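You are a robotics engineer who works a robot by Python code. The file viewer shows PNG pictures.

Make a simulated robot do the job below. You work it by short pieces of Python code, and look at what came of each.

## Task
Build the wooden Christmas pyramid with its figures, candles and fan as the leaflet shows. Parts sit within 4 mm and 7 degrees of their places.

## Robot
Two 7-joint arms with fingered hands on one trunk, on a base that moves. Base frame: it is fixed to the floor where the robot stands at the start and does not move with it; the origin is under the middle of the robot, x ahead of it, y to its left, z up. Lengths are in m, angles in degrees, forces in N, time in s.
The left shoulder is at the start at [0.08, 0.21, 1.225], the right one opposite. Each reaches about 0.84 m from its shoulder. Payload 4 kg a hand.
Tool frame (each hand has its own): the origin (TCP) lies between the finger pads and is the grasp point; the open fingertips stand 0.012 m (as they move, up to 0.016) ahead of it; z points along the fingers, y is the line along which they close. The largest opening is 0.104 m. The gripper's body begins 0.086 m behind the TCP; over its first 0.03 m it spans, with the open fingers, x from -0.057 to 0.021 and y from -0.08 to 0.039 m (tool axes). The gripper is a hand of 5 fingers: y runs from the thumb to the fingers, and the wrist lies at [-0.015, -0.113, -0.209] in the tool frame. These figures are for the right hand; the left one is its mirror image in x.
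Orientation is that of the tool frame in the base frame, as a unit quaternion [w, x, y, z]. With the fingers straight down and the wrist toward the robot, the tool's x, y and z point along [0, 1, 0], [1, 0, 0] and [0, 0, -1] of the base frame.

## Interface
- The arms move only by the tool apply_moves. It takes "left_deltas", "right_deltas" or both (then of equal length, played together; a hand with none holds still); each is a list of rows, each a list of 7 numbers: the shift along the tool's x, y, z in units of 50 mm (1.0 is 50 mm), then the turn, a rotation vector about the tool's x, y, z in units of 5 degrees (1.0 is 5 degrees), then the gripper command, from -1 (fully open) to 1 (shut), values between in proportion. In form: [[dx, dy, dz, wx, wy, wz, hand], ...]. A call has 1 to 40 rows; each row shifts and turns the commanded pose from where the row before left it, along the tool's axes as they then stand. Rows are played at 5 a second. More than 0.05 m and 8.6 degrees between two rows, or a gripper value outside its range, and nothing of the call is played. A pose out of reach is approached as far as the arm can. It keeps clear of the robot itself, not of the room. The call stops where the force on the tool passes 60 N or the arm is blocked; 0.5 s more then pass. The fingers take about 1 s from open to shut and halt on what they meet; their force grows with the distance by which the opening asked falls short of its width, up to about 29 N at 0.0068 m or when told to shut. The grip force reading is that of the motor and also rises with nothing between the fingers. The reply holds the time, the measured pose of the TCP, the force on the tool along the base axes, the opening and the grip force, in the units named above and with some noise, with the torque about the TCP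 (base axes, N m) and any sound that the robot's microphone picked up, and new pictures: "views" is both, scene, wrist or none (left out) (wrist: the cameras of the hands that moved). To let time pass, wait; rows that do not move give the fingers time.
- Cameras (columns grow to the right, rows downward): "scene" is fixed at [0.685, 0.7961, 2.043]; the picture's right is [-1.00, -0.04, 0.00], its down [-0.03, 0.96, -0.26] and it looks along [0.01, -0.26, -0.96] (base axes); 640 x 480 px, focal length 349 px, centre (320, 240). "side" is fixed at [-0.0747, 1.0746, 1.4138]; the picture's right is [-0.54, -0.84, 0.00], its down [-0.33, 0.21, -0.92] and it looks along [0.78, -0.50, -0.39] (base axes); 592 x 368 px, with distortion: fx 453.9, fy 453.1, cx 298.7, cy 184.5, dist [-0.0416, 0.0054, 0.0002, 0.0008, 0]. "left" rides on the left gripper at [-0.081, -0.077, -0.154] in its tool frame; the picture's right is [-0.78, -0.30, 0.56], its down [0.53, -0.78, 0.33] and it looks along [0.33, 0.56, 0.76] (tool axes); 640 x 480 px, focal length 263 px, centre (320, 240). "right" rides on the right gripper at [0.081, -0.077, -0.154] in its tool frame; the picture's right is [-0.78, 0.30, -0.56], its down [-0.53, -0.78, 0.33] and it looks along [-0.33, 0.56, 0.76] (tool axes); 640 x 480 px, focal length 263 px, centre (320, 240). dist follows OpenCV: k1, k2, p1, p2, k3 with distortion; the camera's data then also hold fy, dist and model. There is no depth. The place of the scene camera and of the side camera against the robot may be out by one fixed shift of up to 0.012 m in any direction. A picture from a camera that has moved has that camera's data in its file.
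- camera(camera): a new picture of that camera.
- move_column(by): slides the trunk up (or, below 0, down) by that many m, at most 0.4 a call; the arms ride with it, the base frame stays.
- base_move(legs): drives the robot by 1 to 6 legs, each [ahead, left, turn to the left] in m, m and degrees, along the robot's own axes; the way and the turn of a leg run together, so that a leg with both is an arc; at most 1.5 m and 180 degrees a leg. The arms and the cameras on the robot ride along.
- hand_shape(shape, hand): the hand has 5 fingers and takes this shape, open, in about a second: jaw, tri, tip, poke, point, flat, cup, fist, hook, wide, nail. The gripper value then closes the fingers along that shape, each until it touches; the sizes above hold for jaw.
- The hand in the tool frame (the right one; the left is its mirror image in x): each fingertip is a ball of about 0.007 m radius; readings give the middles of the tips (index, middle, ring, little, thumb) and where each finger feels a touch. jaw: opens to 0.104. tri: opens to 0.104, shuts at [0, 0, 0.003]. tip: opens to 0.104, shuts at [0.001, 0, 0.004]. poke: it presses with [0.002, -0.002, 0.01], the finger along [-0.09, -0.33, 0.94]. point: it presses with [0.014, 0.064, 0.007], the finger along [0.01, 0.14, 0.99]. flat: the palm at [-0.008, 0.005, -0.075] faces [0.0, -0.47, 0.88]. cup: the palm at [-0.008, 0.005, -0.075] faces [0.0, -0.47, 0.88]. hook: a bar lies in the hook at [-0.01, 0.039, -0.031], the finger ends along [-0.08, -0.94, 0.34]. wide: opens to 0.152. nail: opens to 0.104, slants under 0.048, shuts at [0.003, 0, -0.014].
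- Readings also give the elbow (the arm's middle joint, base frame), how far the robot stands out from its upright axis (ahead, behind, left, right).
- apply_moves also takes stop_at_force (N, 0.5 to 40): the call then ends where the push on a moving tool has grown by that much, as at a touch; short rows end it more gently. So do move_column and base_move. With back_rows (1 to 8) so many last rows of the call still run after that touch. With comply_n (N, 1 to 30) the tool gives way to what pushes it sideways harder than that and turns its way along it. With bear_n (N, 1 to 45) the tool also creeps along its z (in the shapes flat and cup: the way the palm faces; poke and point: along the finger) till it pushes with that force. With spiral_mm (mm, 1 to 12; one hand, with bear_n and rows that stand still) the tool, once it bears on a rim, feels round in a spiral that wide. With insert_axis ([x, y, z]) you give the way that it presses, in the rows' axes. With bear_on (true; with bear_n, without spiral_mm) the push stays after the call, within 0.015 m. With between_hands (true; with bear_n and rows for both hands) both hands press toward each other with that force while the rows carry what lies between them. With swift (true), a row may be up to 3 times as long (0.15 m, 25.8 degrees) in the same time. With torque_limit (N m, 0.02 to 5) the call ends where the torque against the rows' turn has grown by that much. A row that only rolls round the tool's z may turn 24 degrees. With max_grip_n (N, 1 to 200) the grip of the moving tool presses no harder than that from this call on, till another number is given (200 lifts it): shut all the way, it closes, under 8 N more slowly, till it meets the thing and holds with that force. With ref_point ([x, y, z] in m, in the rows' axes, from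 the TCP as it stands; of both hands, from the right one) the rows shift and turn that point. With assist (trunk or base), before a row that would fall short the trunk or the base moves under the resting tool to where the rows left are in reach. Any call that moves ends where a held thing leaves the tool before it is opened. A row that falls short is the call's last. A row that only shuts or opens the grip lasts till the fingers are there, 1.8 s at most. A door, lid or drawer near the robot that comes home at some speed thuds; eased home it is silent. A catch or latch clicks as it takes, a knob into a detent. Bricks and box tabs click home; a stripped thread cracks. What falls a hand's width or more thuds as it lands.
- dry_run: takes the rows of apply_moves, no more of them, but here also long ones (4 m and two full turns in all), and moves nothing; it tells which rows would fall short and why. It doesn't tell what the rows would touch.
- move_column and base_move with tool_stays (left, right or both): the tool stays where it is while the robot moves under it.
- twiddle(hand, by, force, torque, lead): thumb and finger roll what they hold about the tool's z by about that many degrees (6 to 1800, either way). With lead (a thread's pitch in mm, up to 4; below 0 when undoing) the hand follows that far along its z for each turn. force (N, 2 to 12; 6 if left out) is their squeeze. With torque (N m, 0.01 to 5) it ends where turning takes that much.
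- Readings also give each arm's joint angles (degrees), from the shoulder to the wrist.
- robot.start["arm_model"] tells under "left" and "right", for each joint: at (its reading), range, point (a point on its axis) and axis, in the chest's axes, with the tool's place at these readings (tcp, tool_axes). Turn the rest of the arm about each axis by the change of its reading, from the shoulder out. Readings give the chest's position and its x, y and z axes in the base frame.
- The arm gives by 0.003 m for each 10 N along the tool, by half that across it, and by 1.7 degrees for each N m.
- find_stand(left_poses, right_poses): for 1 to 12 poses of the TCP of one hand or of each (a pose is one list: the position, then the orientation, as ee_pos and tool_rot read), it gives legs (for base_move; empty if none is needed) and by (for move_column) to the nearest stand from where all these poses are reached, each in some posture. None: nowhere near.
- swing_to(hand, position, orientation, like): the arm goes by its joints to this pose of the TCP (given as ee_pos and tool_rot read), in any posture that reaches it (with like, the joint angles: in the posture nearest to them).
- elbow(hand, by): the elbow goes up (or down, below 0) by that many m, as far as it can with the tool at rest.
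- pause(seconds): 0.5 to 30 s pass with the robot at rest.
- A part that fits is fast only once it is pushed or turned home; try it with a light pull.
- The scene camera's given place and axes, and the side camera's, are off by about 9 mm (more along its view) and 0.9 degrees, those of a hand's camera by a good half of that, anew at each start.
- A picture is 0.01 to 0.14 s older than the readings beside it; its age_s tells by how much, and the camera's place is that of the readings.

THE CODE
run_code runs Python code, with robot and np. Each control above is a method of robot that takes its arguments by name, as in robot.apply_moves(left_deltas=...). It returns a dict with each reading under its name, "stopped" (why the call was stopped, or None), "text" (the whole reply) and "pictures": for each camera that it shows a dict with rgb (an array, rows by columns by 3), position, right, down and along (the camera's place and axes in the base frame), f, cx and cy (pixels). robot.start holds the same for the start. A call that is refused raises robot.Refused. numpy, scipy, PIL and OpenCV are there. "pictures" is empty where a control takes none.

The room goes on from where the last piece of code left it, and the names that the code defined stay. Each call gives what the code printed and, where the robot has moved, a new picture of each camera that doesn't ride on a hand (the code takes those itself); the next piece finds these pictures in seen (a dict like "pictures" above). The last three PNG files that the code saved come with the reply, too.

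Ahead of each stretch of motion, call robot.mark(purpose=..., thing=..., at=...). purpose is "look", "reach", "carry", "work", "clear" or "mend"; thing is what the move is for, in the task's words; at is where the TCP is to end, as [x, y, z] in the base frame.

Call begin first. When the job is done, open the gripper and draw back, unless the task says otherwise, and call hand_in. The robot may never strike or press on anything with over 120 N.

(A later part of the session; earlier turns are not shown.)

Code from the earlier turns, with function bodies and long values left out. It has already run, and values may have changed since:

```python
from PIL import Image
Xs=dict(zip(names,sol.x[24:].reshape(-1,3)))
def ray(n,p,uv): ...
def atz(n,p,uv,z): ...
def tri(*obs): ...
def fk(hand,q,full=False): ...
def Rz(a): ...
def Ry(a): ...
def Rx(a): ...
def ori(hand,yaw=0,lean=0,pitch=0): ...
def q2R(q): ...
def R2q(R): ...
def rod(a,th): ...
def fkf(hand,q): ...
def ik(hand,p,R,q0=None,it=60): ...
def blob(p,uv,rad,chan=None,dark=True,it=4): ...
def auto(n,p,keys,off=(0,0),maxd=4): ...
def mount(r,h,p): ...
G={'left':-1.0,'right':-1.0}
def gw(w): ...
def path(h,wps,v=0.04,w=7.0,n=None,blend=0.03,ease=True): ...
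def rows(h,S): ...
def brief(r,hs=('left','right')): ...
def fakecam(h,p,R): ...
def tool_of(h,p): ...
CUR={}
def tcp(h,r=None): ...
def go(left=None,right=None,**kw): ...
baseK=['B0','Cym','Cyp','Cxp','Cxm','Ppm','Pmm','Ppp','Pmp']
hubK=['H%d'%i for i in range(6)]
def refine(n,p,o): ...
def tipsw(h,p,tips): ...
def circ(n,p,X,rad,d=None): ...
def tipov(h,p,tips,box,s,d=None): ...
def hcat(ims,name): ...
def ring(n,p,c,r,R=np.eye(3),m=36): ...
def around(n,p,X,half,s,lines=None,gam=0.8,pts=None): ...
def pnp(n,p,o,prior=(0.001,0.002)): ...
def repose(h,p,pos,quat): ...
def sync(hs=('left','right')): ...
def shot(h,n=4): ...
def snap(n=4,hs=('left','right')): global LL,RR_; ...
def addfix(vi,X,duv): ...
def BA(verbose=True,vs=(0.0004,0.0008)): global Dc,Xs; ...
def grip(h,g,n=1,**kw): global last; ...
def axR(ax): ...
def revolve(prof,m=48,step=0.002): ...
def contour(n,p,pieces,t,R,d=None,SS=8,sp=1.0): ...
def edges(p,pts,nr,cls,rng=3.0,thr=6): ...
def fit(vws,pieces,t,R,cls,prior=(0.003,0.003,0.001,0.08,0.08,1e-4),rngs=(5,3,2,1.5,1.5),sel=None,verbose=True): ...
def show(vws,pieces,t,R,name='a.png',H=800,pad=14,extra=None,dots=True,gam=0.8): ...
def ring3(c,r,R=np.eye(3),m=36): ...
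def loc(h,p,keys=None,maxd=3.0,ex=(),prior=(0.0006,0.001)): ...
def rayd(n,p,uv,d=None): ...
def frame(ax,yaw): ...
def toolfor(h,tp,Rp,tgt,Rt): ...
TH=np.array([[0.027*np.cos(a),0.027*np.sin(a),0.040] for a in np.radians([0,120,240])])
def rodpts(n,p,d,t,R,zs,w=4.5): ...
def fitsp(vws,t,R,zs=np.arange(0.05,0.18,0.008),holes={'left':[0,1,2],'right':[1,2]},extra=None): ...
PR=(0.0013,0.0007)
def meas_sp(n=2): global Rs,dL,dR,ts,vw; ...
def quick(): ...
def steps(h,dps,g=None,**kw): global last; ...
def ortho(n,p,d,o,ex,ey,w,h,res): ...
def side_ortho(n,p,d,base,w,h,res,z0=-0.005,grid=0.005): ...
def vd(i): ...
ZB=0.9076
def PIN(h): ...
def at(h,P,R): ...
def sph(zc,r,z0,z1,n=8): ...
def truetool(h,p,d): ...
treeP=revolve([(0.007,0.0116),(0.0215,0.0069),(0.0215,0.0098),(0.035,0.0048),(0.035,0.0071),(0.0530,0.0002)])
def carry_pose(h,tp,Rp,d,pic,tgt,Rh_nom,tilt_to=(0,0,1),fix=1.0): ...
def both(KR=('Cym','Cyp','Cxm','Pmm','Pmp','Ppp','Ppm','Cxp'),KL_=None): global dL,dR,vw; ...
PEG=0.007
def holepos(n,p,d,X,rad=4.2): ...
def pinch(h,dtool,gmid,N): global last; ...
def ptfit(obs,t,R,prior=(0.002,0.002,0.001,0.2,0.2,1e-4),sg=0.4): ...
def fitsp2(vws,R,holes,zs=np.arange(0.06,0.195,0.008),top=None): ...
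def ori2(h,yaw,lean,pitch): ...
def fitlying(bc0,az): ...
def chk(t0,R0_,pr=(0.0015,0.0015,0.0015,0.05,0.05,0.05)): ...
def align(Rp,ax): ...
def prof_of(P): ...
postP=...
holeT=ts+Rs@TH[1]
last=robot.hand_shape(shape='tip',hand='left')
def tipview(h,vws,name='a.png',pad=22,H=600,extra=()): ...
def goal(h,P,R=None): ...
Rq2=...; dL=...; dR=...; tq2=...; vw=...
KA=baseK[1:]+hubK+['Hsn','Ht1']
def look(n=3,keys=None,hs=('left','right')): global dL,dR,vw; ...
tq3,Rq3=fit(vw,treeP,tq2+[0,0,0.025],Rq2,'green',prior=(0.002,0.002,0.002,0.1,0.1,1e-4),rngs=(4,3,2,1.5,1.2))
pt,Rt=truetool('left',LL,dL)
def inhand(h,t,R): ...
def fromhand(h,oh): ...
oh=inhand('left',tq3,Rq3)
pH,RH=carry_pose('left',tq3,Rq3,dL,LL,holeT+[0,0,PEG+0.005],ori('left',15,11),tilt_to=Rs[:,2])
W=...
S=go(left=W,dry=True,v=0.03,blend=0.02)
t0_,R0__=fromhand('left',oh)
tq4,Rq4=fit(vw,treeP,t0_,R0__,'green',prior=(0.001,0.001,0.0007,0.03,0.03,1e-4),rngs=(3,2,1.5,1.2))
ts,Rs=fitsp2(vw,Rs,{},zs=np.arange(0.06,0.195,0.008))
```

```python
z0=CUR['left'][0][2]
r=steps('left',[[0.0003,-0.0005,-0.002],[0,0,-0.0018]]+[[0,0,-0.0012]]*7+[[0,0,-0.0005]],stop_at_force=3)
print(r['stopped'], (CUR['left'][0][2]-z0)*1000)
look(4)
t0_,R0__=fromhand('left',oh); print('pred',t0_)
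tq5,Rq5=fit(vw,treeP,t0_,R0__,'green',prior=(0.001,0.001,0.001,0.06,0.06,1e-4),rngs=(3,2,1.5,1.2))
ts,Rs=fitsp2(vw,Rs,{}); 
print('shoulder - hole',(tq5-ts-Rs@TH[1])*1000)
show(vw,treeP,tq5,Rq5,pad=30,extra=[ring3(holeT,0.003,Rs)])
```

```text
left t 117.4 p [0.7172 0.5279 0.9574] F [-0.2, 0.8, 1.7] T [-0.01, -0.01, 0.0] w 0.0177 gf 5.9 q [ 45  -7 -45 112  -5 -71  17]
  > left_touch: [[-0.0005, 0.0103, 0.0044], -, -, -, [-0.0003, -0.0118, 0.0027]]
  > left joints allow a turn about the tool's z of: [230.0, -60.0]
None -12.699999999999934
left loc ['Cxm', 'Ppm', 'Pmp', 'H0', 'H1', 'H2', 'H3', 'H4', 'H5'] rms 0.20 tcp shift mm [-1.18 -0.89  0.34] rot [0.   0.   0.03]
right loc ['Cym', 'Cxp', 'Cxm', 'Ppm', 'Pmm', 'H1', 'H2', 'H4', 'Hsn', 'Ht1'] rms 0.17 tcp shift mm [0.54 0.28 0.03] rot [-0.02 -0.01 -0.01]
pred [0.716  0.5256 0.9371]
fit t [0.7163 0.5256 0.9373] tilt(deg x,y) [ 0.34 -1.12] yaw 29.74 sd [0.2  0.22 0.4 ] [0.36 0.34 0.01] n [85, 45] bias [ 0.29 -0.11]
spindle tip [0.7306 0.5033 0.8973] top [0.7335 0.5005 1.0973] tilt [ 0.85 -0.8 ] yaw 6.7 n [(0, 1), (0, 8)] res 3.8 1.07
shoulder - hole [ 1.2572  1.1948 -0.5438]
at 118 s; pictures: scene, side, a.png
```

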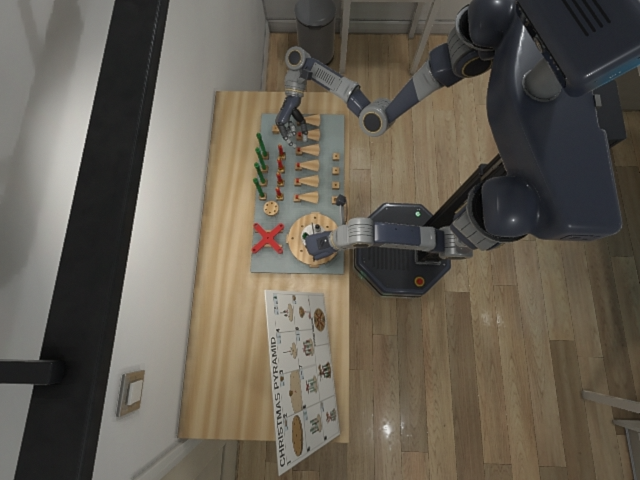

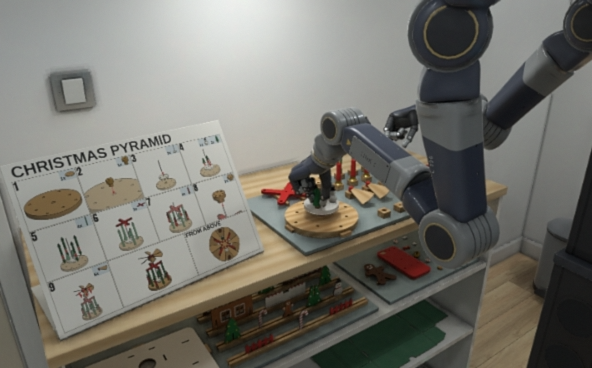

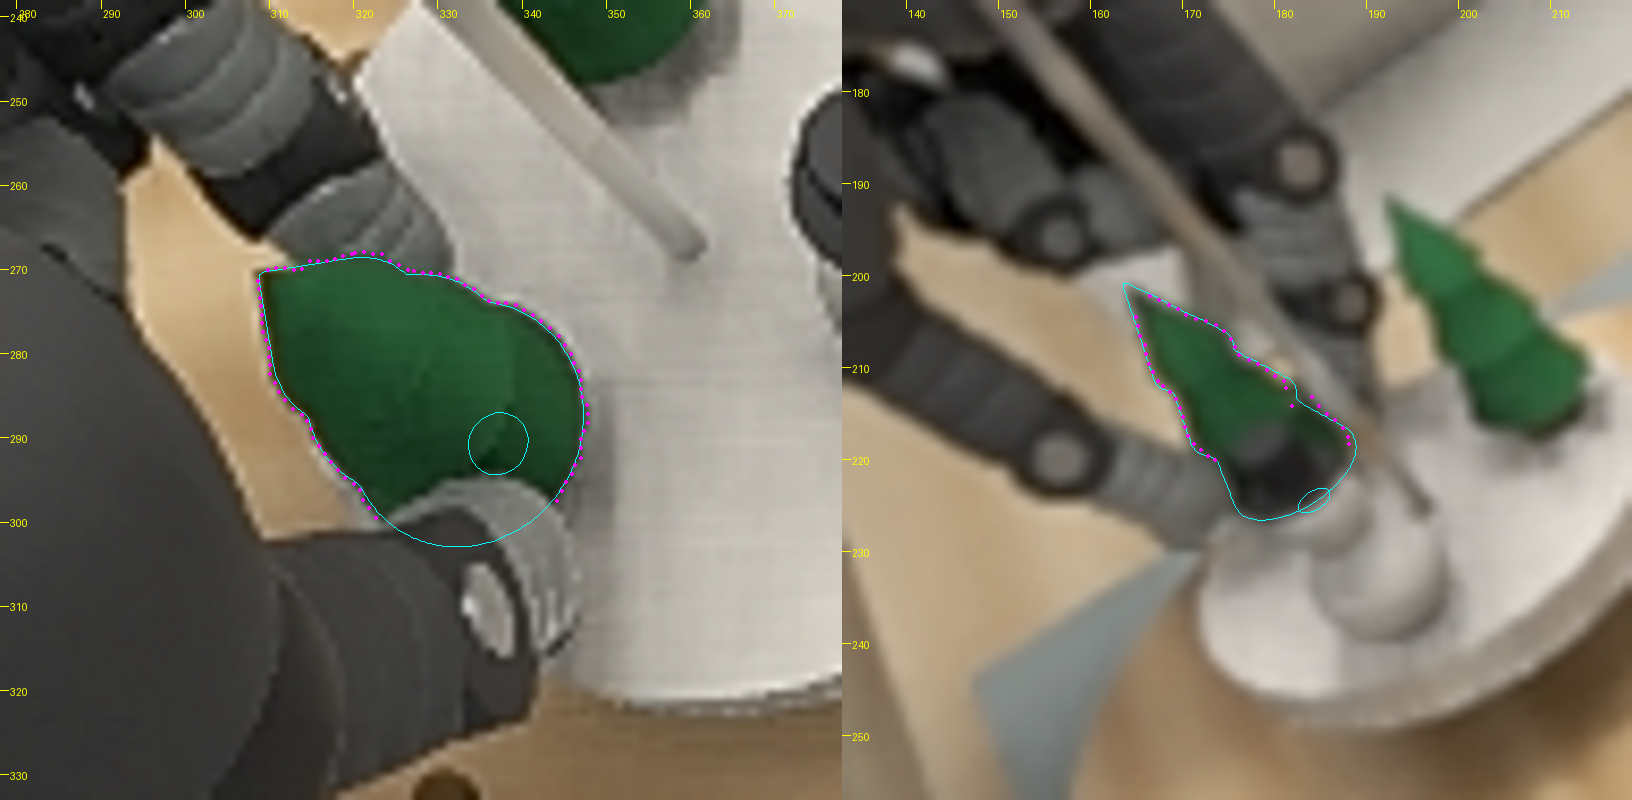

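```python
pL,RLc=CUR['left']
RP=ori('left',-30,0,-1.5); P4=np.r_[Xs['post4'][:2],ZB+0.123]; pP=at('left',P4,RP)
g=gw(0.027)
W=[(pL+[-0.002,0.008,0.045],RLc,g),((0.745,0.565,1.04),ori('left',5,8),g),((0.83,0.55,1.075),ori('left',-12,4),g),((0.905,0.42,1.08),RP,g),(pP+[0,0.002,0.045],RP,g),(pP+[0,0,0.03],RP,g)]
S=go(left=W,dry=True,v=0.035,blend=0.02)
robot.mark(purpose='clear',thing='second tree',at=list(map(float,W[1][0])))
r=grip('left',g)
r=go(left=W[:1],v=0.025,ease=False)
robot.mark(purpose='reach',thing='post',at=list(map(float,pP)))
r=go(left=W[1:],v=0.035,blend=0.02)
look(4)
tP,RPp=fit(vw,postP,np.r_[Xs['post4'][:2],ZB],np.eye(3),'green',prior=(0.002,0.002,0.0005,0.01,0.01,1e-4),rngs=(3,2,1.5,1.2))
show(vw,postP,tP,RPp,pad=20)
hcat([Image.fromarray(LL['rgb']),Image.fromarray(RR_['rgb'])],'b.png')
```

```text
14 rows; every row is in reach
left fingertips at the last pose, as now bent (base frame): [[0.929, 0.346, 1.057], [0.918, 0.364, 1.12], [0.924, 0.379, 1.127], [0.928, 0.39, 1.131], [0.902, 0.362, 1.058]]
left t 119.4 p [0.7178 0.5261 0.9553] F [0.4, 0.0, 0.3] T [-0.01, -0.01, 0.05] w 0.0259 gf 0.1 q [ 45  -7 -45 111  -5 -70  17]
  > left_mean force: [-0.18, 0.11, 0.32]
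  > right_mean force: [0.09, 0.0, 0.01]
  > left joints allow a turn about the tool's z of: [230.0, -60.0]
  tips [[0.0, 0.021, 0.0034], [0.0006, -0.0205, 0.0027]]
left t 120.3 p [0.7132 0.5363 1.0035] F [-0.1, -0.4, -0.1] T [-0.01, 0.02, 0.02] w 0.0259 gf 0.0 q [ 44  -1 -46 118  -2 -81  19]
  > left joints allow a turn about the tool's z of: [230.0, -50.0]
left t 123.1 p [0.9182 0.355  1.0621] F [-0.2, 0.7, -1.0] T [0.04, -0.01, -0.01] w 0.0259 gf 0.1 q [  6  54 -45  65  32 -68   6]
  > left joints allow a turn about the tool's z of: [70.0, -100.0]
left loc ['H0', 'H1', 'H2', 'H3', 'H4', 'H5'] rms 0.14 tcp shift mm [0.13 0.01 2.  ] rot [0. 0. 0.]
right loc ['Cym', 'Cxp', 'Cxm', 'Ppm', 'Pmm', 'H1', 'H2', 'H4', 'Hsn', 'Ht1'] rms 0.19 tcp shift mm [ 0.14 -0.04  1.05] rot [-0.01 -0.   -0.  ]
fit t [0.918  0.3562 0.9076] tilt(deg x,y) [0.1  0.05] yaw -0.00 sd [0.15 0.13 0.18] [0.08 0.09 0.01] n [154, 193] bias [ 0.39 -0.01]
at 123 s; pictures: scene, side, a.png, b.png
```

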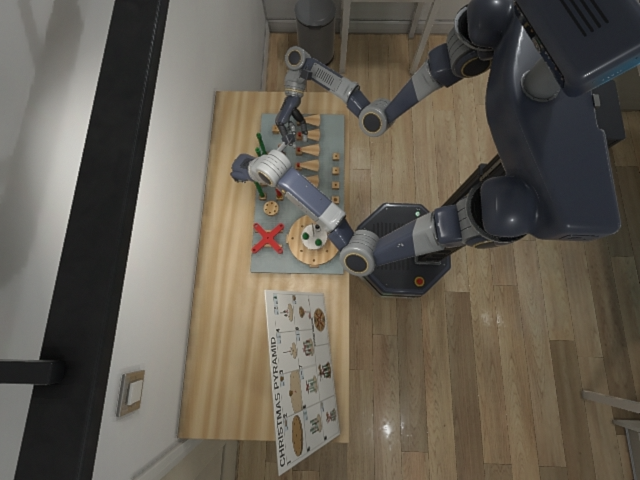

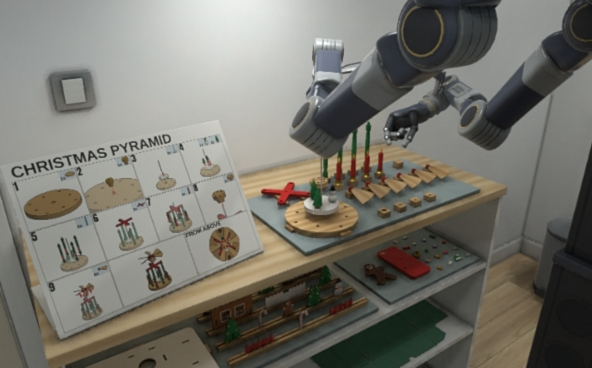

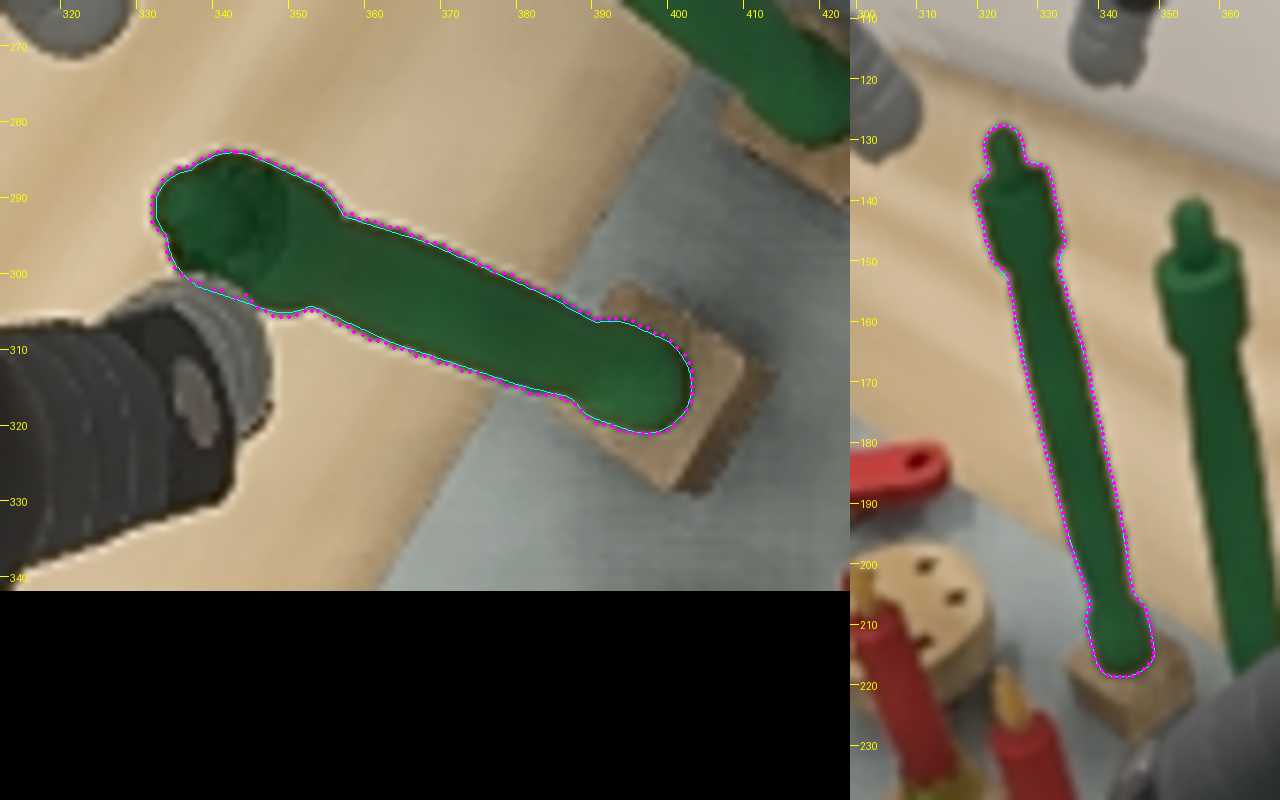

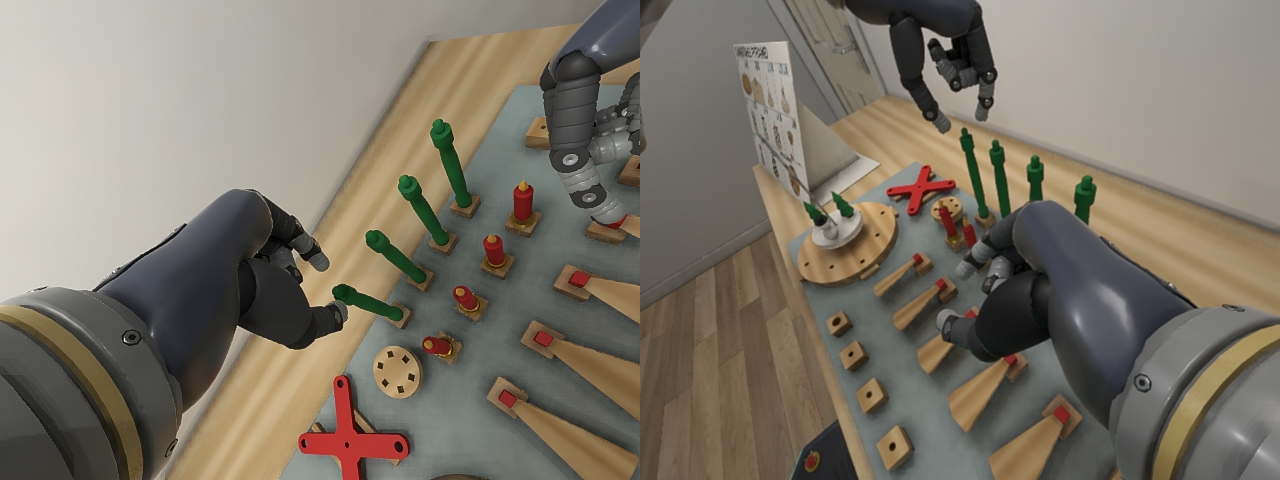

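```python
print([k for k in last if k!='text' and k!='pictures'])
def armclr(h,pts=((0.733,0.502,1.097),)):
    p,R=CUR[h]; s=1 if h=='right' else -1; w=p+R@[-0.015*s,-0.113,-0.209]; e=np.array(last[h+'_elbow'])
    for q in pts:
        q=np.array(q); u=np.clip((q-e)@(w-e)/((w-e)@(w-e)),0,1); print(h,'elbow',e,'wrist',w.round(3),'dist to',q,np.linalg.norm(e+u*(w-e)-q).round(3),'u %.2f'%u)
armclr('left')
tq6,Rq6=fit([vw[1]],treeP,tq5,Rq5,'green',prior=(0.001,0.0003,0.001,0.06,0.06,1e-4),rngs=(3,2,1.5,1.2))
show([vw[1]],treeP,tq6,Rq6,pad=40,dots=False)
```

```text
['stopped', 't', 'left_ee_pos', 'left_tool_rot', 'left_force', 'left_ft_torque', 'left_gripper_width', 'left_gripper_force', 'left_shape', 'left_fingertips', 'left_joint angles', 'left_elbow', 'right_ee_pos', 'right_tool_rot', 'right_force', 'right_ft_torque', 'right_gripper_width', 'right_gripper_force', 'right_shape', 'right_fingertips', 'right_joint angles', 'right_elbow', "left joints allow a turn about the tool's z of", 'trunk travel left (down, up)', 'robot x, y, heading', 'stands out', 'chest position', 'chest axes']
left elbow [0.5959 0.6038 1.1717] wrist [0.823 0.426 1.268] dist to [0.733 0.502 1.097] 0.125 u 0.45
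fit t [0.7156 0.5256 0.9378] tilt(deg x,y) [ 0.48 -0.58] yaw 29.74 sd [0.3  0.3  0.65] [2.15 0.63 0.01] n [54] bias [-0.22]
at 123 s; pictures: a.png
```

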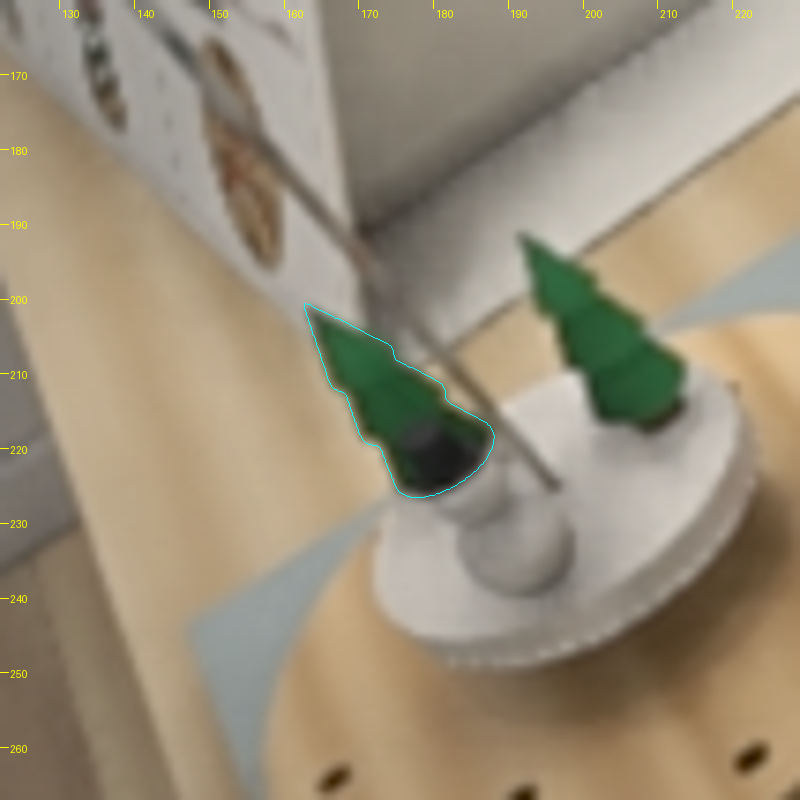

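```python
def pic_d(h): return (LL,dL) if h=='left' else (RR_,dR)
def grab(h,t,R,pieces,cls,zp,Rh,gopen,gmid,N,keys=None,v=0.02,pr=(0.002,0.002,0.0003,0.003,0.003,1e-4)):
    pg,Rg=goal(h,t+R[:,2]*zp,Rh); print('down',pg-CUR[h][0]); assert np.linalg.norm(pg-CUR[h][0])<0.06
    go(**{h:[(pg,Rg,gopen)]},v=v)
    look(3,keys)
    t2,R2=fit(vw,pieces,t,R,cls,prior=pr,rngs=(3,2,1.5,1.2))
    pt,Rt=truetool(h,*pic_d(h)); e=Rt.T@(t2+R2[:,2]*zp-pt)-PIN(h); print('err in tool mm',e*1000)
    assert np.abs(e).max()<0.0035
    pinch(h,e,gmid,N); return t2,R2
tP,RPp=grab('left',tP,np.eye(3),postP,'green',0.1235,RP,gw(0.026),gw(0.020),8)
look(3); armclr('left')
tP2,RP2=fit(vw,postP,tP,RPp,'green',prior=(0.002,0.002,0.0005,0.03,0.03,1e-4),rngs=(3,2,1.5,1.2))
show(vw,postP,tP2,RP2,pad=20)
```

```text
down [-0.0005  0.0021 -0.03  ]
left t 124.0 p [0.9185 0.3594 1.0328] F [0.8, 0.3, -0.2] T [0.0, 0.0, -0.01] w 0.0259 gf 0.1 q [  7  52 -47  64  32 -64   5]
  > left joints allow a turn about the tool's z of: [70.0, -100.0]
left loc ['H0', 'H1', 'H2', 'H3', 'H4', 'H5'] rms 0.15 tcp shift mm [-1.06 -2.4   1.08] rot [ 0.  0. -0.]
right loc ['Cym', 'Cxp', 'Cxm', 'Ppm', 'Pmm', 'H1', 'H2', 'H4', 'Hsn', 'Ht1'] rms 0.24 tcp shift mm [ 0.17 -0.06  1.24] rot [-0.01 -0.01 -0.  ]
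fit t [0.9182 0.3562 0.9076] tilt(deg x,y) [0.08 0.16] yaw -0.00 sd [0.13 0.11 0.15] [0.06 0.08 0.01] n [183, 192] bias [ 0.48 -0.01]
err in tool mm [ 0.7683  0.4138 -0.2211]
left t 125.6 p [0.9195 0.3586 1.0322] F [0.0, 0.6, 0.2] T [0.0, 0.0, 0.02] w 0.0136 gf 7.6 q [  7  52 -47  64  32 -64   5]
  > left_mean force: [0.05, -0.09, 0.38]
  > left_touch: [[-0.0022, 0.0064, 0.0036], -, -, -, [-0.0023, -0.008, 0.0031]]
  > right_mean force: [0.26, 0.22, 0.02]
  > left joints allow a turn about the tool's z of: [60.0, -100.0]
  tips [[-0.0014, 0.0123, 0.0037], [0.0007, -0.0141, 0.0035]]
left loc ['H0', 'H1', 'H2', 'H3', 'H4', 'H5'] rms 0.18 tcp shift mm [-0.94 -0.38  1.61] rot [0. 0. 0.]
right loc ['Cym', 'Cxp', 'Cxm', 'Ppm', 'Pmm', 'H1', 'H2', 'H4', 'Hsn', 'Ht1'] rms 0.20 tcp shift mm [0.16 0.03 1.13] rot [-0.01 -0.   -0.01]
left elbow [0.5876 0.6098 1.1617] wrist [0.825 0.432 1.238] dist to [0.733 0.502 1.097] 0.108 u 0.52
fit t [0.9176 0.3566 0.9079] tilt(deg x,y) [-0.31 -0.31] yaw -0.00 sd [0.14 0.11 0.16] [0.07 0.09 0.01] n [168, 192] bias [0.43 0.01]
at 126 s; pictures: scene, side, a.png
```

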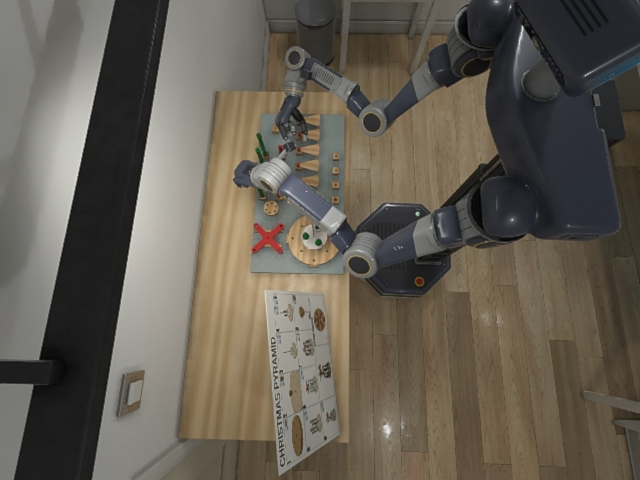

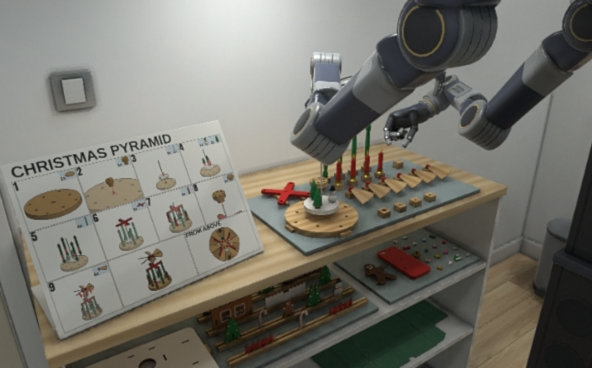

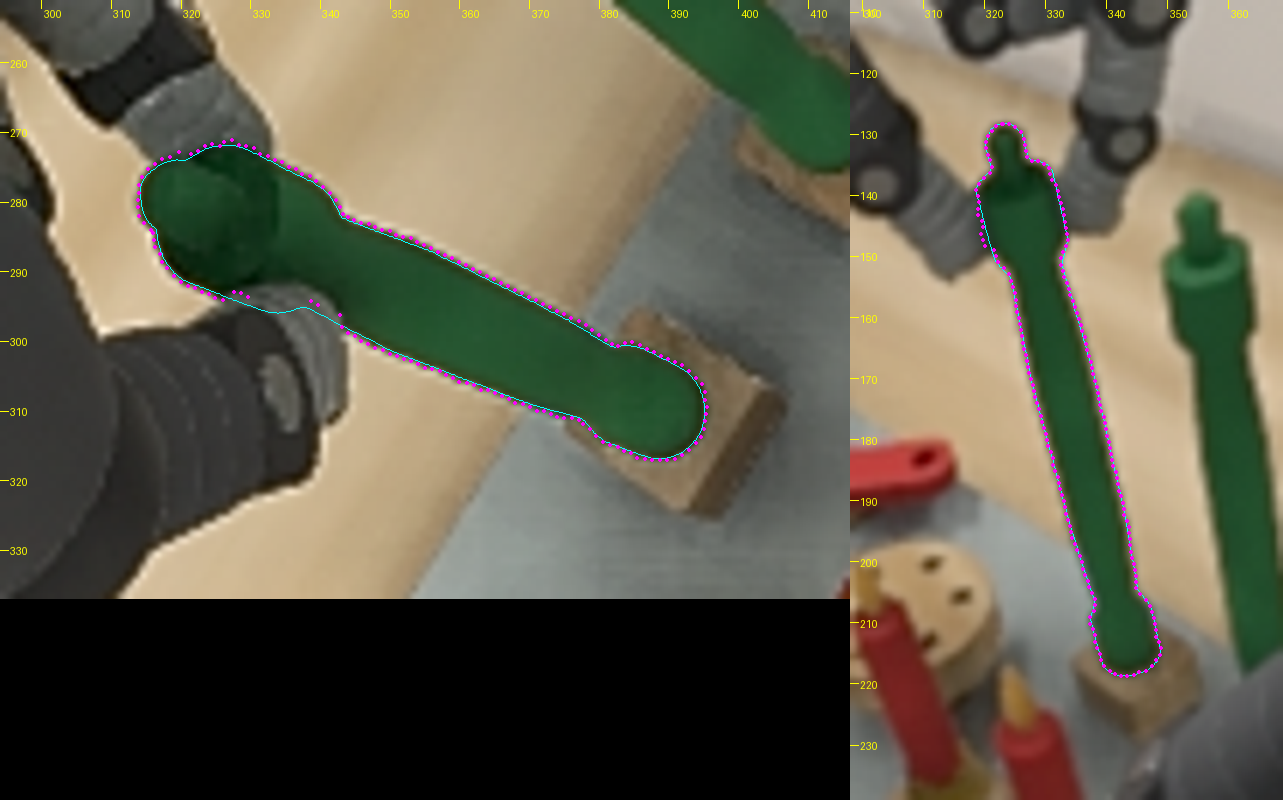

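```python
def touchavg(h,n=8):
    T=[];F=[];Wd=[]
    for i in range(n):
        r=robot.camera(camera=h); t=r.get(h+'_touch'); 
        if i==0: print(t, r['t'])
        try: T.append([t[0],t[4]])
        except Exception as e: pass
        F.append(np.array(r[h+'_fingertips'])[[0,4]]); Wd.append(r[h+'_gripper_width'])
    try: print('touch',(np.array(T,float).mean(0)*1000).round(2).tolist(),'sd',(np.array(T,float).std(0)*1000).round(2).tolist())
    except Exception as e: print(T[:1],e)
    print('tips',(np.mean(F,0)*1000).round(2).tolist(),'w',np.mean(Wd).round(4),'t',r['t'])
touchavg('left')
pt,Rt=truetool('left',LL,dL); print('head in tool',Rt.T@(tP2+RP2[:,2]*0.1235-pt))
tipview('left',vw,pad=14)
```

```text
Traceback (most recent call last):
  File "code101", line 12, in <module>
    touchavg('left')
    ~~~~~~~~^^^^^^^^
  File "code101", line 5, in touchavg
    if i==0: print(t, r['t'])
                      ~^^^^^
KeyError: 't'
at 126 s; pictures: none, as the robot has not moved
```

```python
pt,Rt=truetool('left',LL,dL); print('head in tool',Rt.T@(tP2+RP2[:,2]*0.1235-pt))
print(last['left_touch'])
tipview('left',vw,pad=14)
```

```text
head in tool [-0.0028 -0.0003  0.0025]
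[[-0.0022, 0.0064, 0.0036], None, None, None, [-0.0023, -0.008, 0.0031]]
[[-0.0014  0.0123  0.0037]
 [ 0.0007 -0.0141  0.0035]]
at 126 s; pictures: a.png
```

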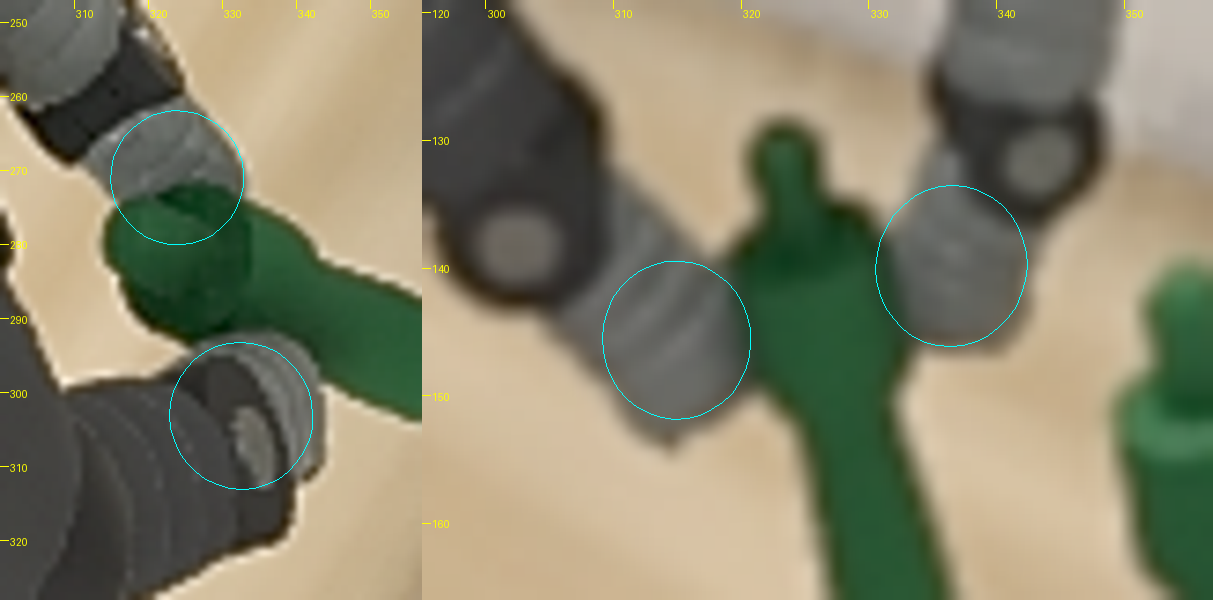

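```python
def PIN(h): return np.array([0.0003 if h=='right' else 0.0,0.0,0.003])
robot.mark(purpose='reach',thing='post',at=list(map(float,CUR['left'][0])))
def toolstep(h,rows_,**kw):
    global last
    r=robot.apply_moves(**{h+'_deltas':[[*map(float,np.array(d)/0.05),0,0,0,float(g)] for d,g in rows_]},**kw); last=r; G[h]=float(rows_[-1][1]); sync(); brief(r,[h]); return r
toolstep('left',[([0,0,0],gw(0.021)),([-0.0017,0,0],gw(0.021))])
look(3)
tP,RPp=fit(vw,postP,tP2,RP2,'green',prior=(0.002,0.002,0.0003,0.01,0.01,1e-4),rngs=(3,2,1.5,1.2))
pt,Rt=truetool('left',LL,dL); e=Rt.T@(tP+RPp[:,2]*0.1235-pt)-PIN('left'); print('err',e*1000)
```

```text
left t 127.1 p [0.9182 0.3586 1.0328] F [0.9, -0.1, 0.4] T [0.01, -0.03, 0.02] w 0.0214 gf 0.0 q [  7  52 -47  64  32 -64   6]
  > left joints allow a turn about the tool's z of: [70.0, -100.0]
left loc ['H0', 'H1', 'H2', 'H3', 'H4', 'H5'] rms 0.16 tcp shift mm [-0.53 -2.05  1.61] rot [-0.  0.  0.]
right loc ['Cym', 'Cxp', 'Cxm', 'Ppm', 'Pmm', 'H1', 'H2', 'H4', 'Hsn', 'Ht1'] rms 0.19 tcp shift mm [ 0.17 -0.04  1.19] rot [-0.01 -0.   -0.  ]
fit t [0.9176 0.3565 0.9078] tilt(deg x,y) [0.09 0.12] yaw -0.00 sd [0.14 0.11 0.15] [0.07 0.09 0.01] n [181, 193] bias [ 0.41 -0.  ]
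err [ 0.2193 -0.0881  0.1162]
at 127 s; pictures: scene, side
```

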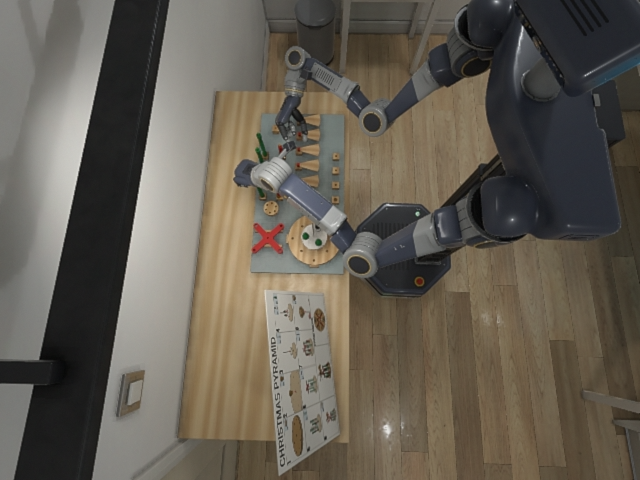

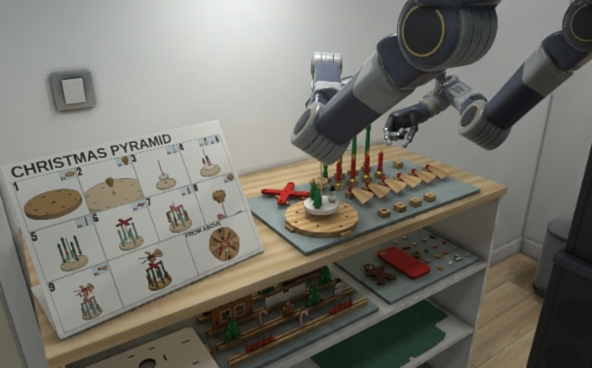

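```python
r=grip('left',1.0,2,max_grip_n=7)
look(3)
tP2,RP2=fit(vw,postP,tP,RPp,'green',prior=(0.002,0.002,0.0005,0.03,0.03,1e-4),rngs=(3,2,1.5,1.2))
pt,Rt=truetool('left',LL,dL); print('head in tool',Rt.T@(tP2+RP2[:,2]*0.1235-pt))
```

```text
left t 128.2 p [0.9196 0.3576 1.0321] F [-0.2, 0.0, -0.2] T [0.0, 0.03, 0.04] w 0.0157 gf 7.3 q [  7  52 -47  64  32 -64   6]
  > left_mean force: [-0.15, 0.05, 0.29]
  > left_touch: [[-0.0011, 0.0081, 0.003], -, -, -, [-0.0005, -0.0084, 0.0021]]
  > right_mean force: [0.13, -0.17, 0.13]
  > left joints allow a turn about the tool's z of: [70.0, -100.0]
  tips [[-0.0007, 0.0117, 0.0028], [0.0003, -0.0133, 0.0017]]
left loc ['H0', 'H1', 'H2', 'H3', 'H4', 'H5'] rms 0.15 tcp shift mm [-1.77 -1.27  1.75] rot [0. 0. 0.]
right loc ['Cym', 'Cxp', 'Cxm', 'Ppm', 'Pmm', 'H1', 'H2', 'H4', 'Hsn', 'Ht1'] rms 0.20 tcp shift mm [0.12 0.02 1.17] rot [-0.01 -0.   -0.  ]
fit t [0.9183 0.3557 0.9078] tilt(deg x,y) [-0.21  0.27] yaw -0.00 sd [0.14 0.11 0.17] [0.07 0.09 0.01] n [164, 192] bias [0.44 0.01]
head in tool [-0.     -0.      0.0026]
at 128 s; pictures: scene, side
```

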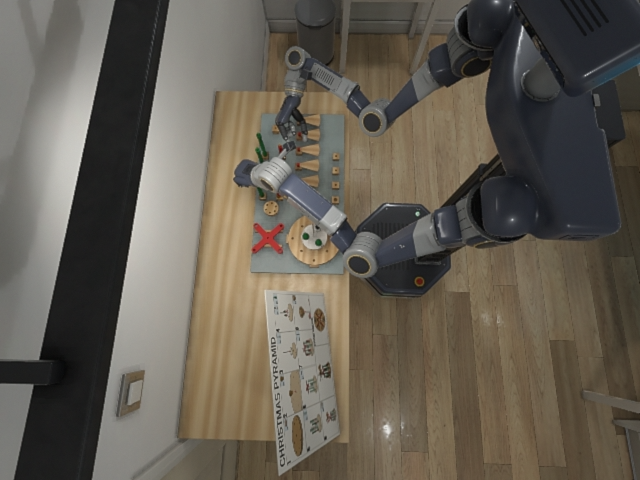

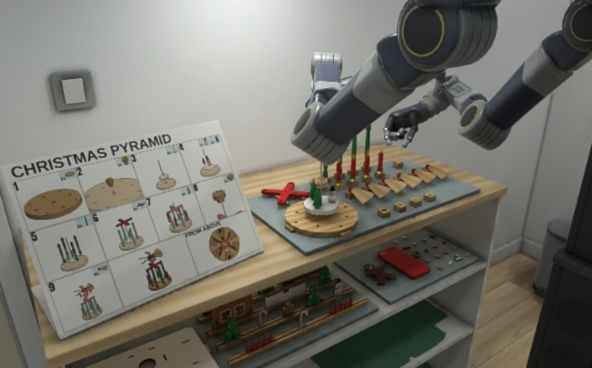

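```python
robot.mark(purpose='carry',thing='post',at=[0.772,0.5462,1.033])
r=steps('left',[[0,0,0.003],[0,0,0.007],[0,0,0.012],[0,0,0.012],[0,0,0.006]])
look(4)
tP3,RP3=fit(vw,postP,tP2+[0,0,0.04],RP2,'green',prior=(0.005,0.005,0.002,0.05,0.05,1e-4),rngs=(7,5,3,2,1.5,1.2))
pt,Rt=truetool('left',LL,dL); print('head in tool',Rt.T@(tP3+RP3[:,2]*0.1235-pt),'axis',Rt.T@RP3[:,2])
show(vw,postP,tP3,RP3,pad=20)
hcat([side_ortho('right',RR_,dR,tP3,0.04,0.05,0.00008,z0=-0.025)],'b.png')
```

```text
left t 129.5 p [0.9174 0.3561 1.0729] F [-0.8, 0.0, 1.1] T [0.02, 0.0, 0.01] w 0.0138 gf 7.3 q [  7  55 -45  66  33 -69   6]
  > left_touch: [[-0.0021, 0.0088, 0.0038], -, -, -, [0.0006, -0.008, 0.0023]]
  > left joints allow a turn about the tool's z of: [70.0, -100.0]
left loc ['H0', 'H1', 'H2', 'H3', 'H4', 'H5'] rms 0.15 tcp shift mm [ 0.09 -0.28  0.74] rot [0. 0. 0.]
right loc ['Cym', 'Cxp', 'Cxm', 'Ppm', 'Pmm', 'H1', 'H2', 'H4', 'Hsn', 'Ht1'] rms 0.20 tcp shift mm [ 0.14 -0.05  1.12] rot [-0.  0. -0.]
fit t [0.9182 0.3537 0.9473] tilt(deg x,y) [-0.46  0.77] yaw 0.00 sd [0.14 0.12 0.17] [0.07 0.08 0.01] n [163, 227] bias [ 0.44 -0.  ]
head in tool [-0.0005 -0.0001  0.0028] axis [ 0.0033  0.0138 -0.9999]
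at 130 s; pictures: scene, side, a.png, b.png
```

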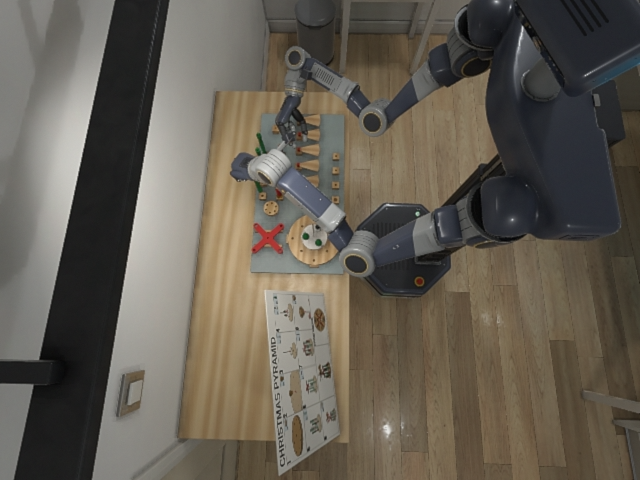

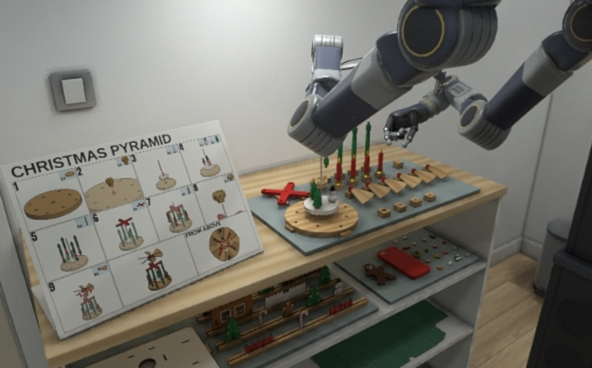

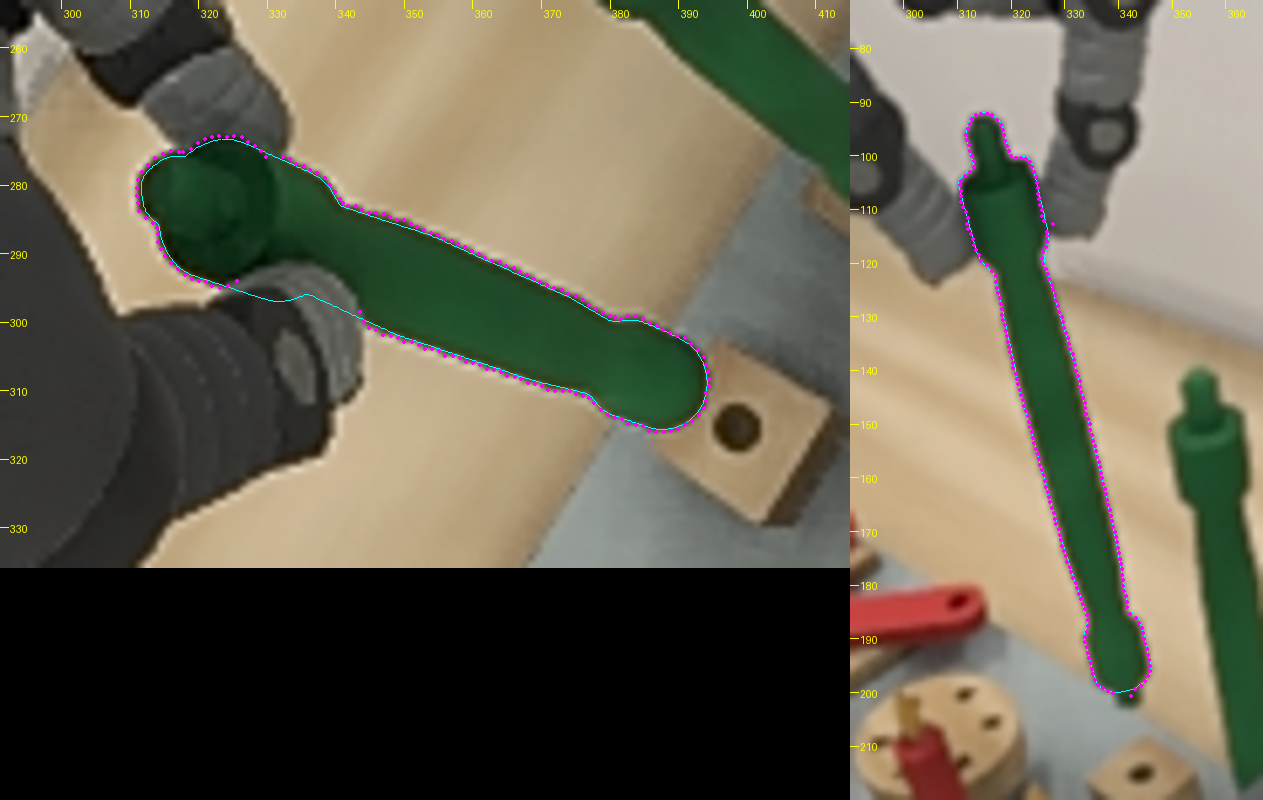

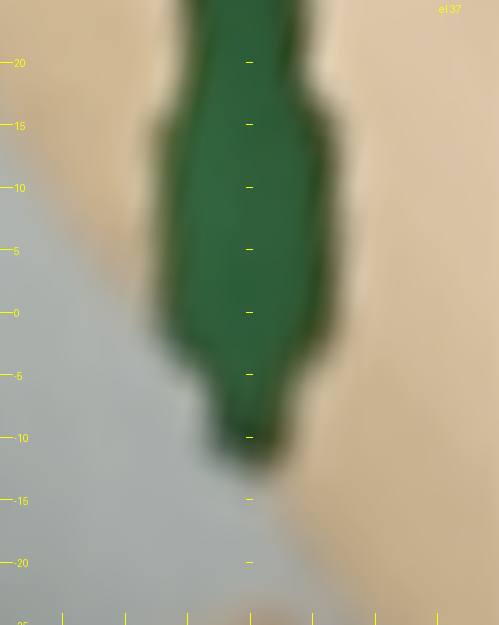

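```python
PPEG=0.0105
oh=inhand('left',tP3,RP3)
pH,RH=carry_pose('left',tP3,RP3,dL,LL,Xs['Ppp']+[0,0,PPEG+0.005],ori('left',-25,0,-1.5)); print(pH)
W=[((0.918,0.42,1.078),RP,1.0),((0.88,0.51,1.078),RH,1.0),((0.81,0.555,1.068),RH,1.0),(pH+[0.008,0.005,0.008],RH,1.0),(pH,RH,1.0)]
S=go(left=W,dry=True,v=0.028,blend=0.025)
r=go(left=W,v=0.028,blend=0.025)
look(4); armclr('left')
t0_,R0__=fromhand('left',oh); print('pred',t0_,np.degrees(R0__[:2,2]))
tP4,RP4=fit(vw,postP,t0_,R0__,'green',prior=(0.005,0.005,0.001,0.05,0.05,1e-4),rngs=(6,4,3,2,1.5,1.2))
print('peg tip - hole',(tP4-PPEG*RP4[:,2]-Xs['Ppp'])*1000,'head in tool',inhand('left',tP4+RP4[:,2]*0.1235,RP4)[0])
show(vw,postP,tP4,RP4,pad=20,extra=[ring3(Xs['Ppp'],0.004,np.eye(3))])
hcat([Image.fromarray(LL['rgb']),Image.fromarray(RR_['rgb'])],'b.png')
```

```text
[0.7722 0.5468 1.0485]
12 rows; every row is in reach
left fingertips at the last pose, as now bent (base frame): [[0.782, 0.541, 1.044], [0.772, 0.557, 1.106], [0.776, 0.572, 1.113], [0.781, 0.583, 1.119], [0.759, 0.553, 1.045]]
left t 132.3 p [0.7704 0.5479 1.0473] F [-1.0, 0.7, -0.3] T [0.03, 0.02, -0.01] w 0.0137 gf 7.0 q [ 48  25 -49 107  30 -85 -12]
  > left_touch: [[-0.0019, 0.0078, 0.0035], -, -, -, [0.0004, -0.0086, 0.0033]]
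  > left joints allow a turn about the tool's z of: [180.0, -80.0]
left loc ['Cxm', 'Ppm', 'Pmp', 'H0', 'H1', 'H2', 'H3', 'H4', 'H5'] rms 0.19 tcp shift mm [-0.11 -1.09  1.54] rot [-0.    0.01 -0.  ]
right loc ['Cym', 'Cxp', 'Cxm', 'Ppm', 'Pmm', 'H1', 'H2', 'H4', 'Hsn', 'Ht1'] rms 0.19 tcp shift mm [ 0.06 -0.05  1.06] rot [-0.01  0.   -0.01]
left elbow [0.4302 0.6559 1.0823] wrist [0.669 0.609 1.254] dist to [0.733 0.502 1.097] 0.199 u 0.92
pred [0.771  0.5467 0.9225] [-0.4326 -0.1361]
fit t [0.7703 0.5458 0.9223] tilt(deg x,y) [0.04 0.11] yaw 5.50 sd [0.16 0.12 0.19] [0.07 0.1  0.01] n [164, 136] bias [ 0.43 -0.02]
peg tip - hole [-1.7561 -0.3612  4.3363] head in tool [-0.0007  0.0003  0.003 ]
at 132 s; pictures: scene, side, a.png, b.png
```

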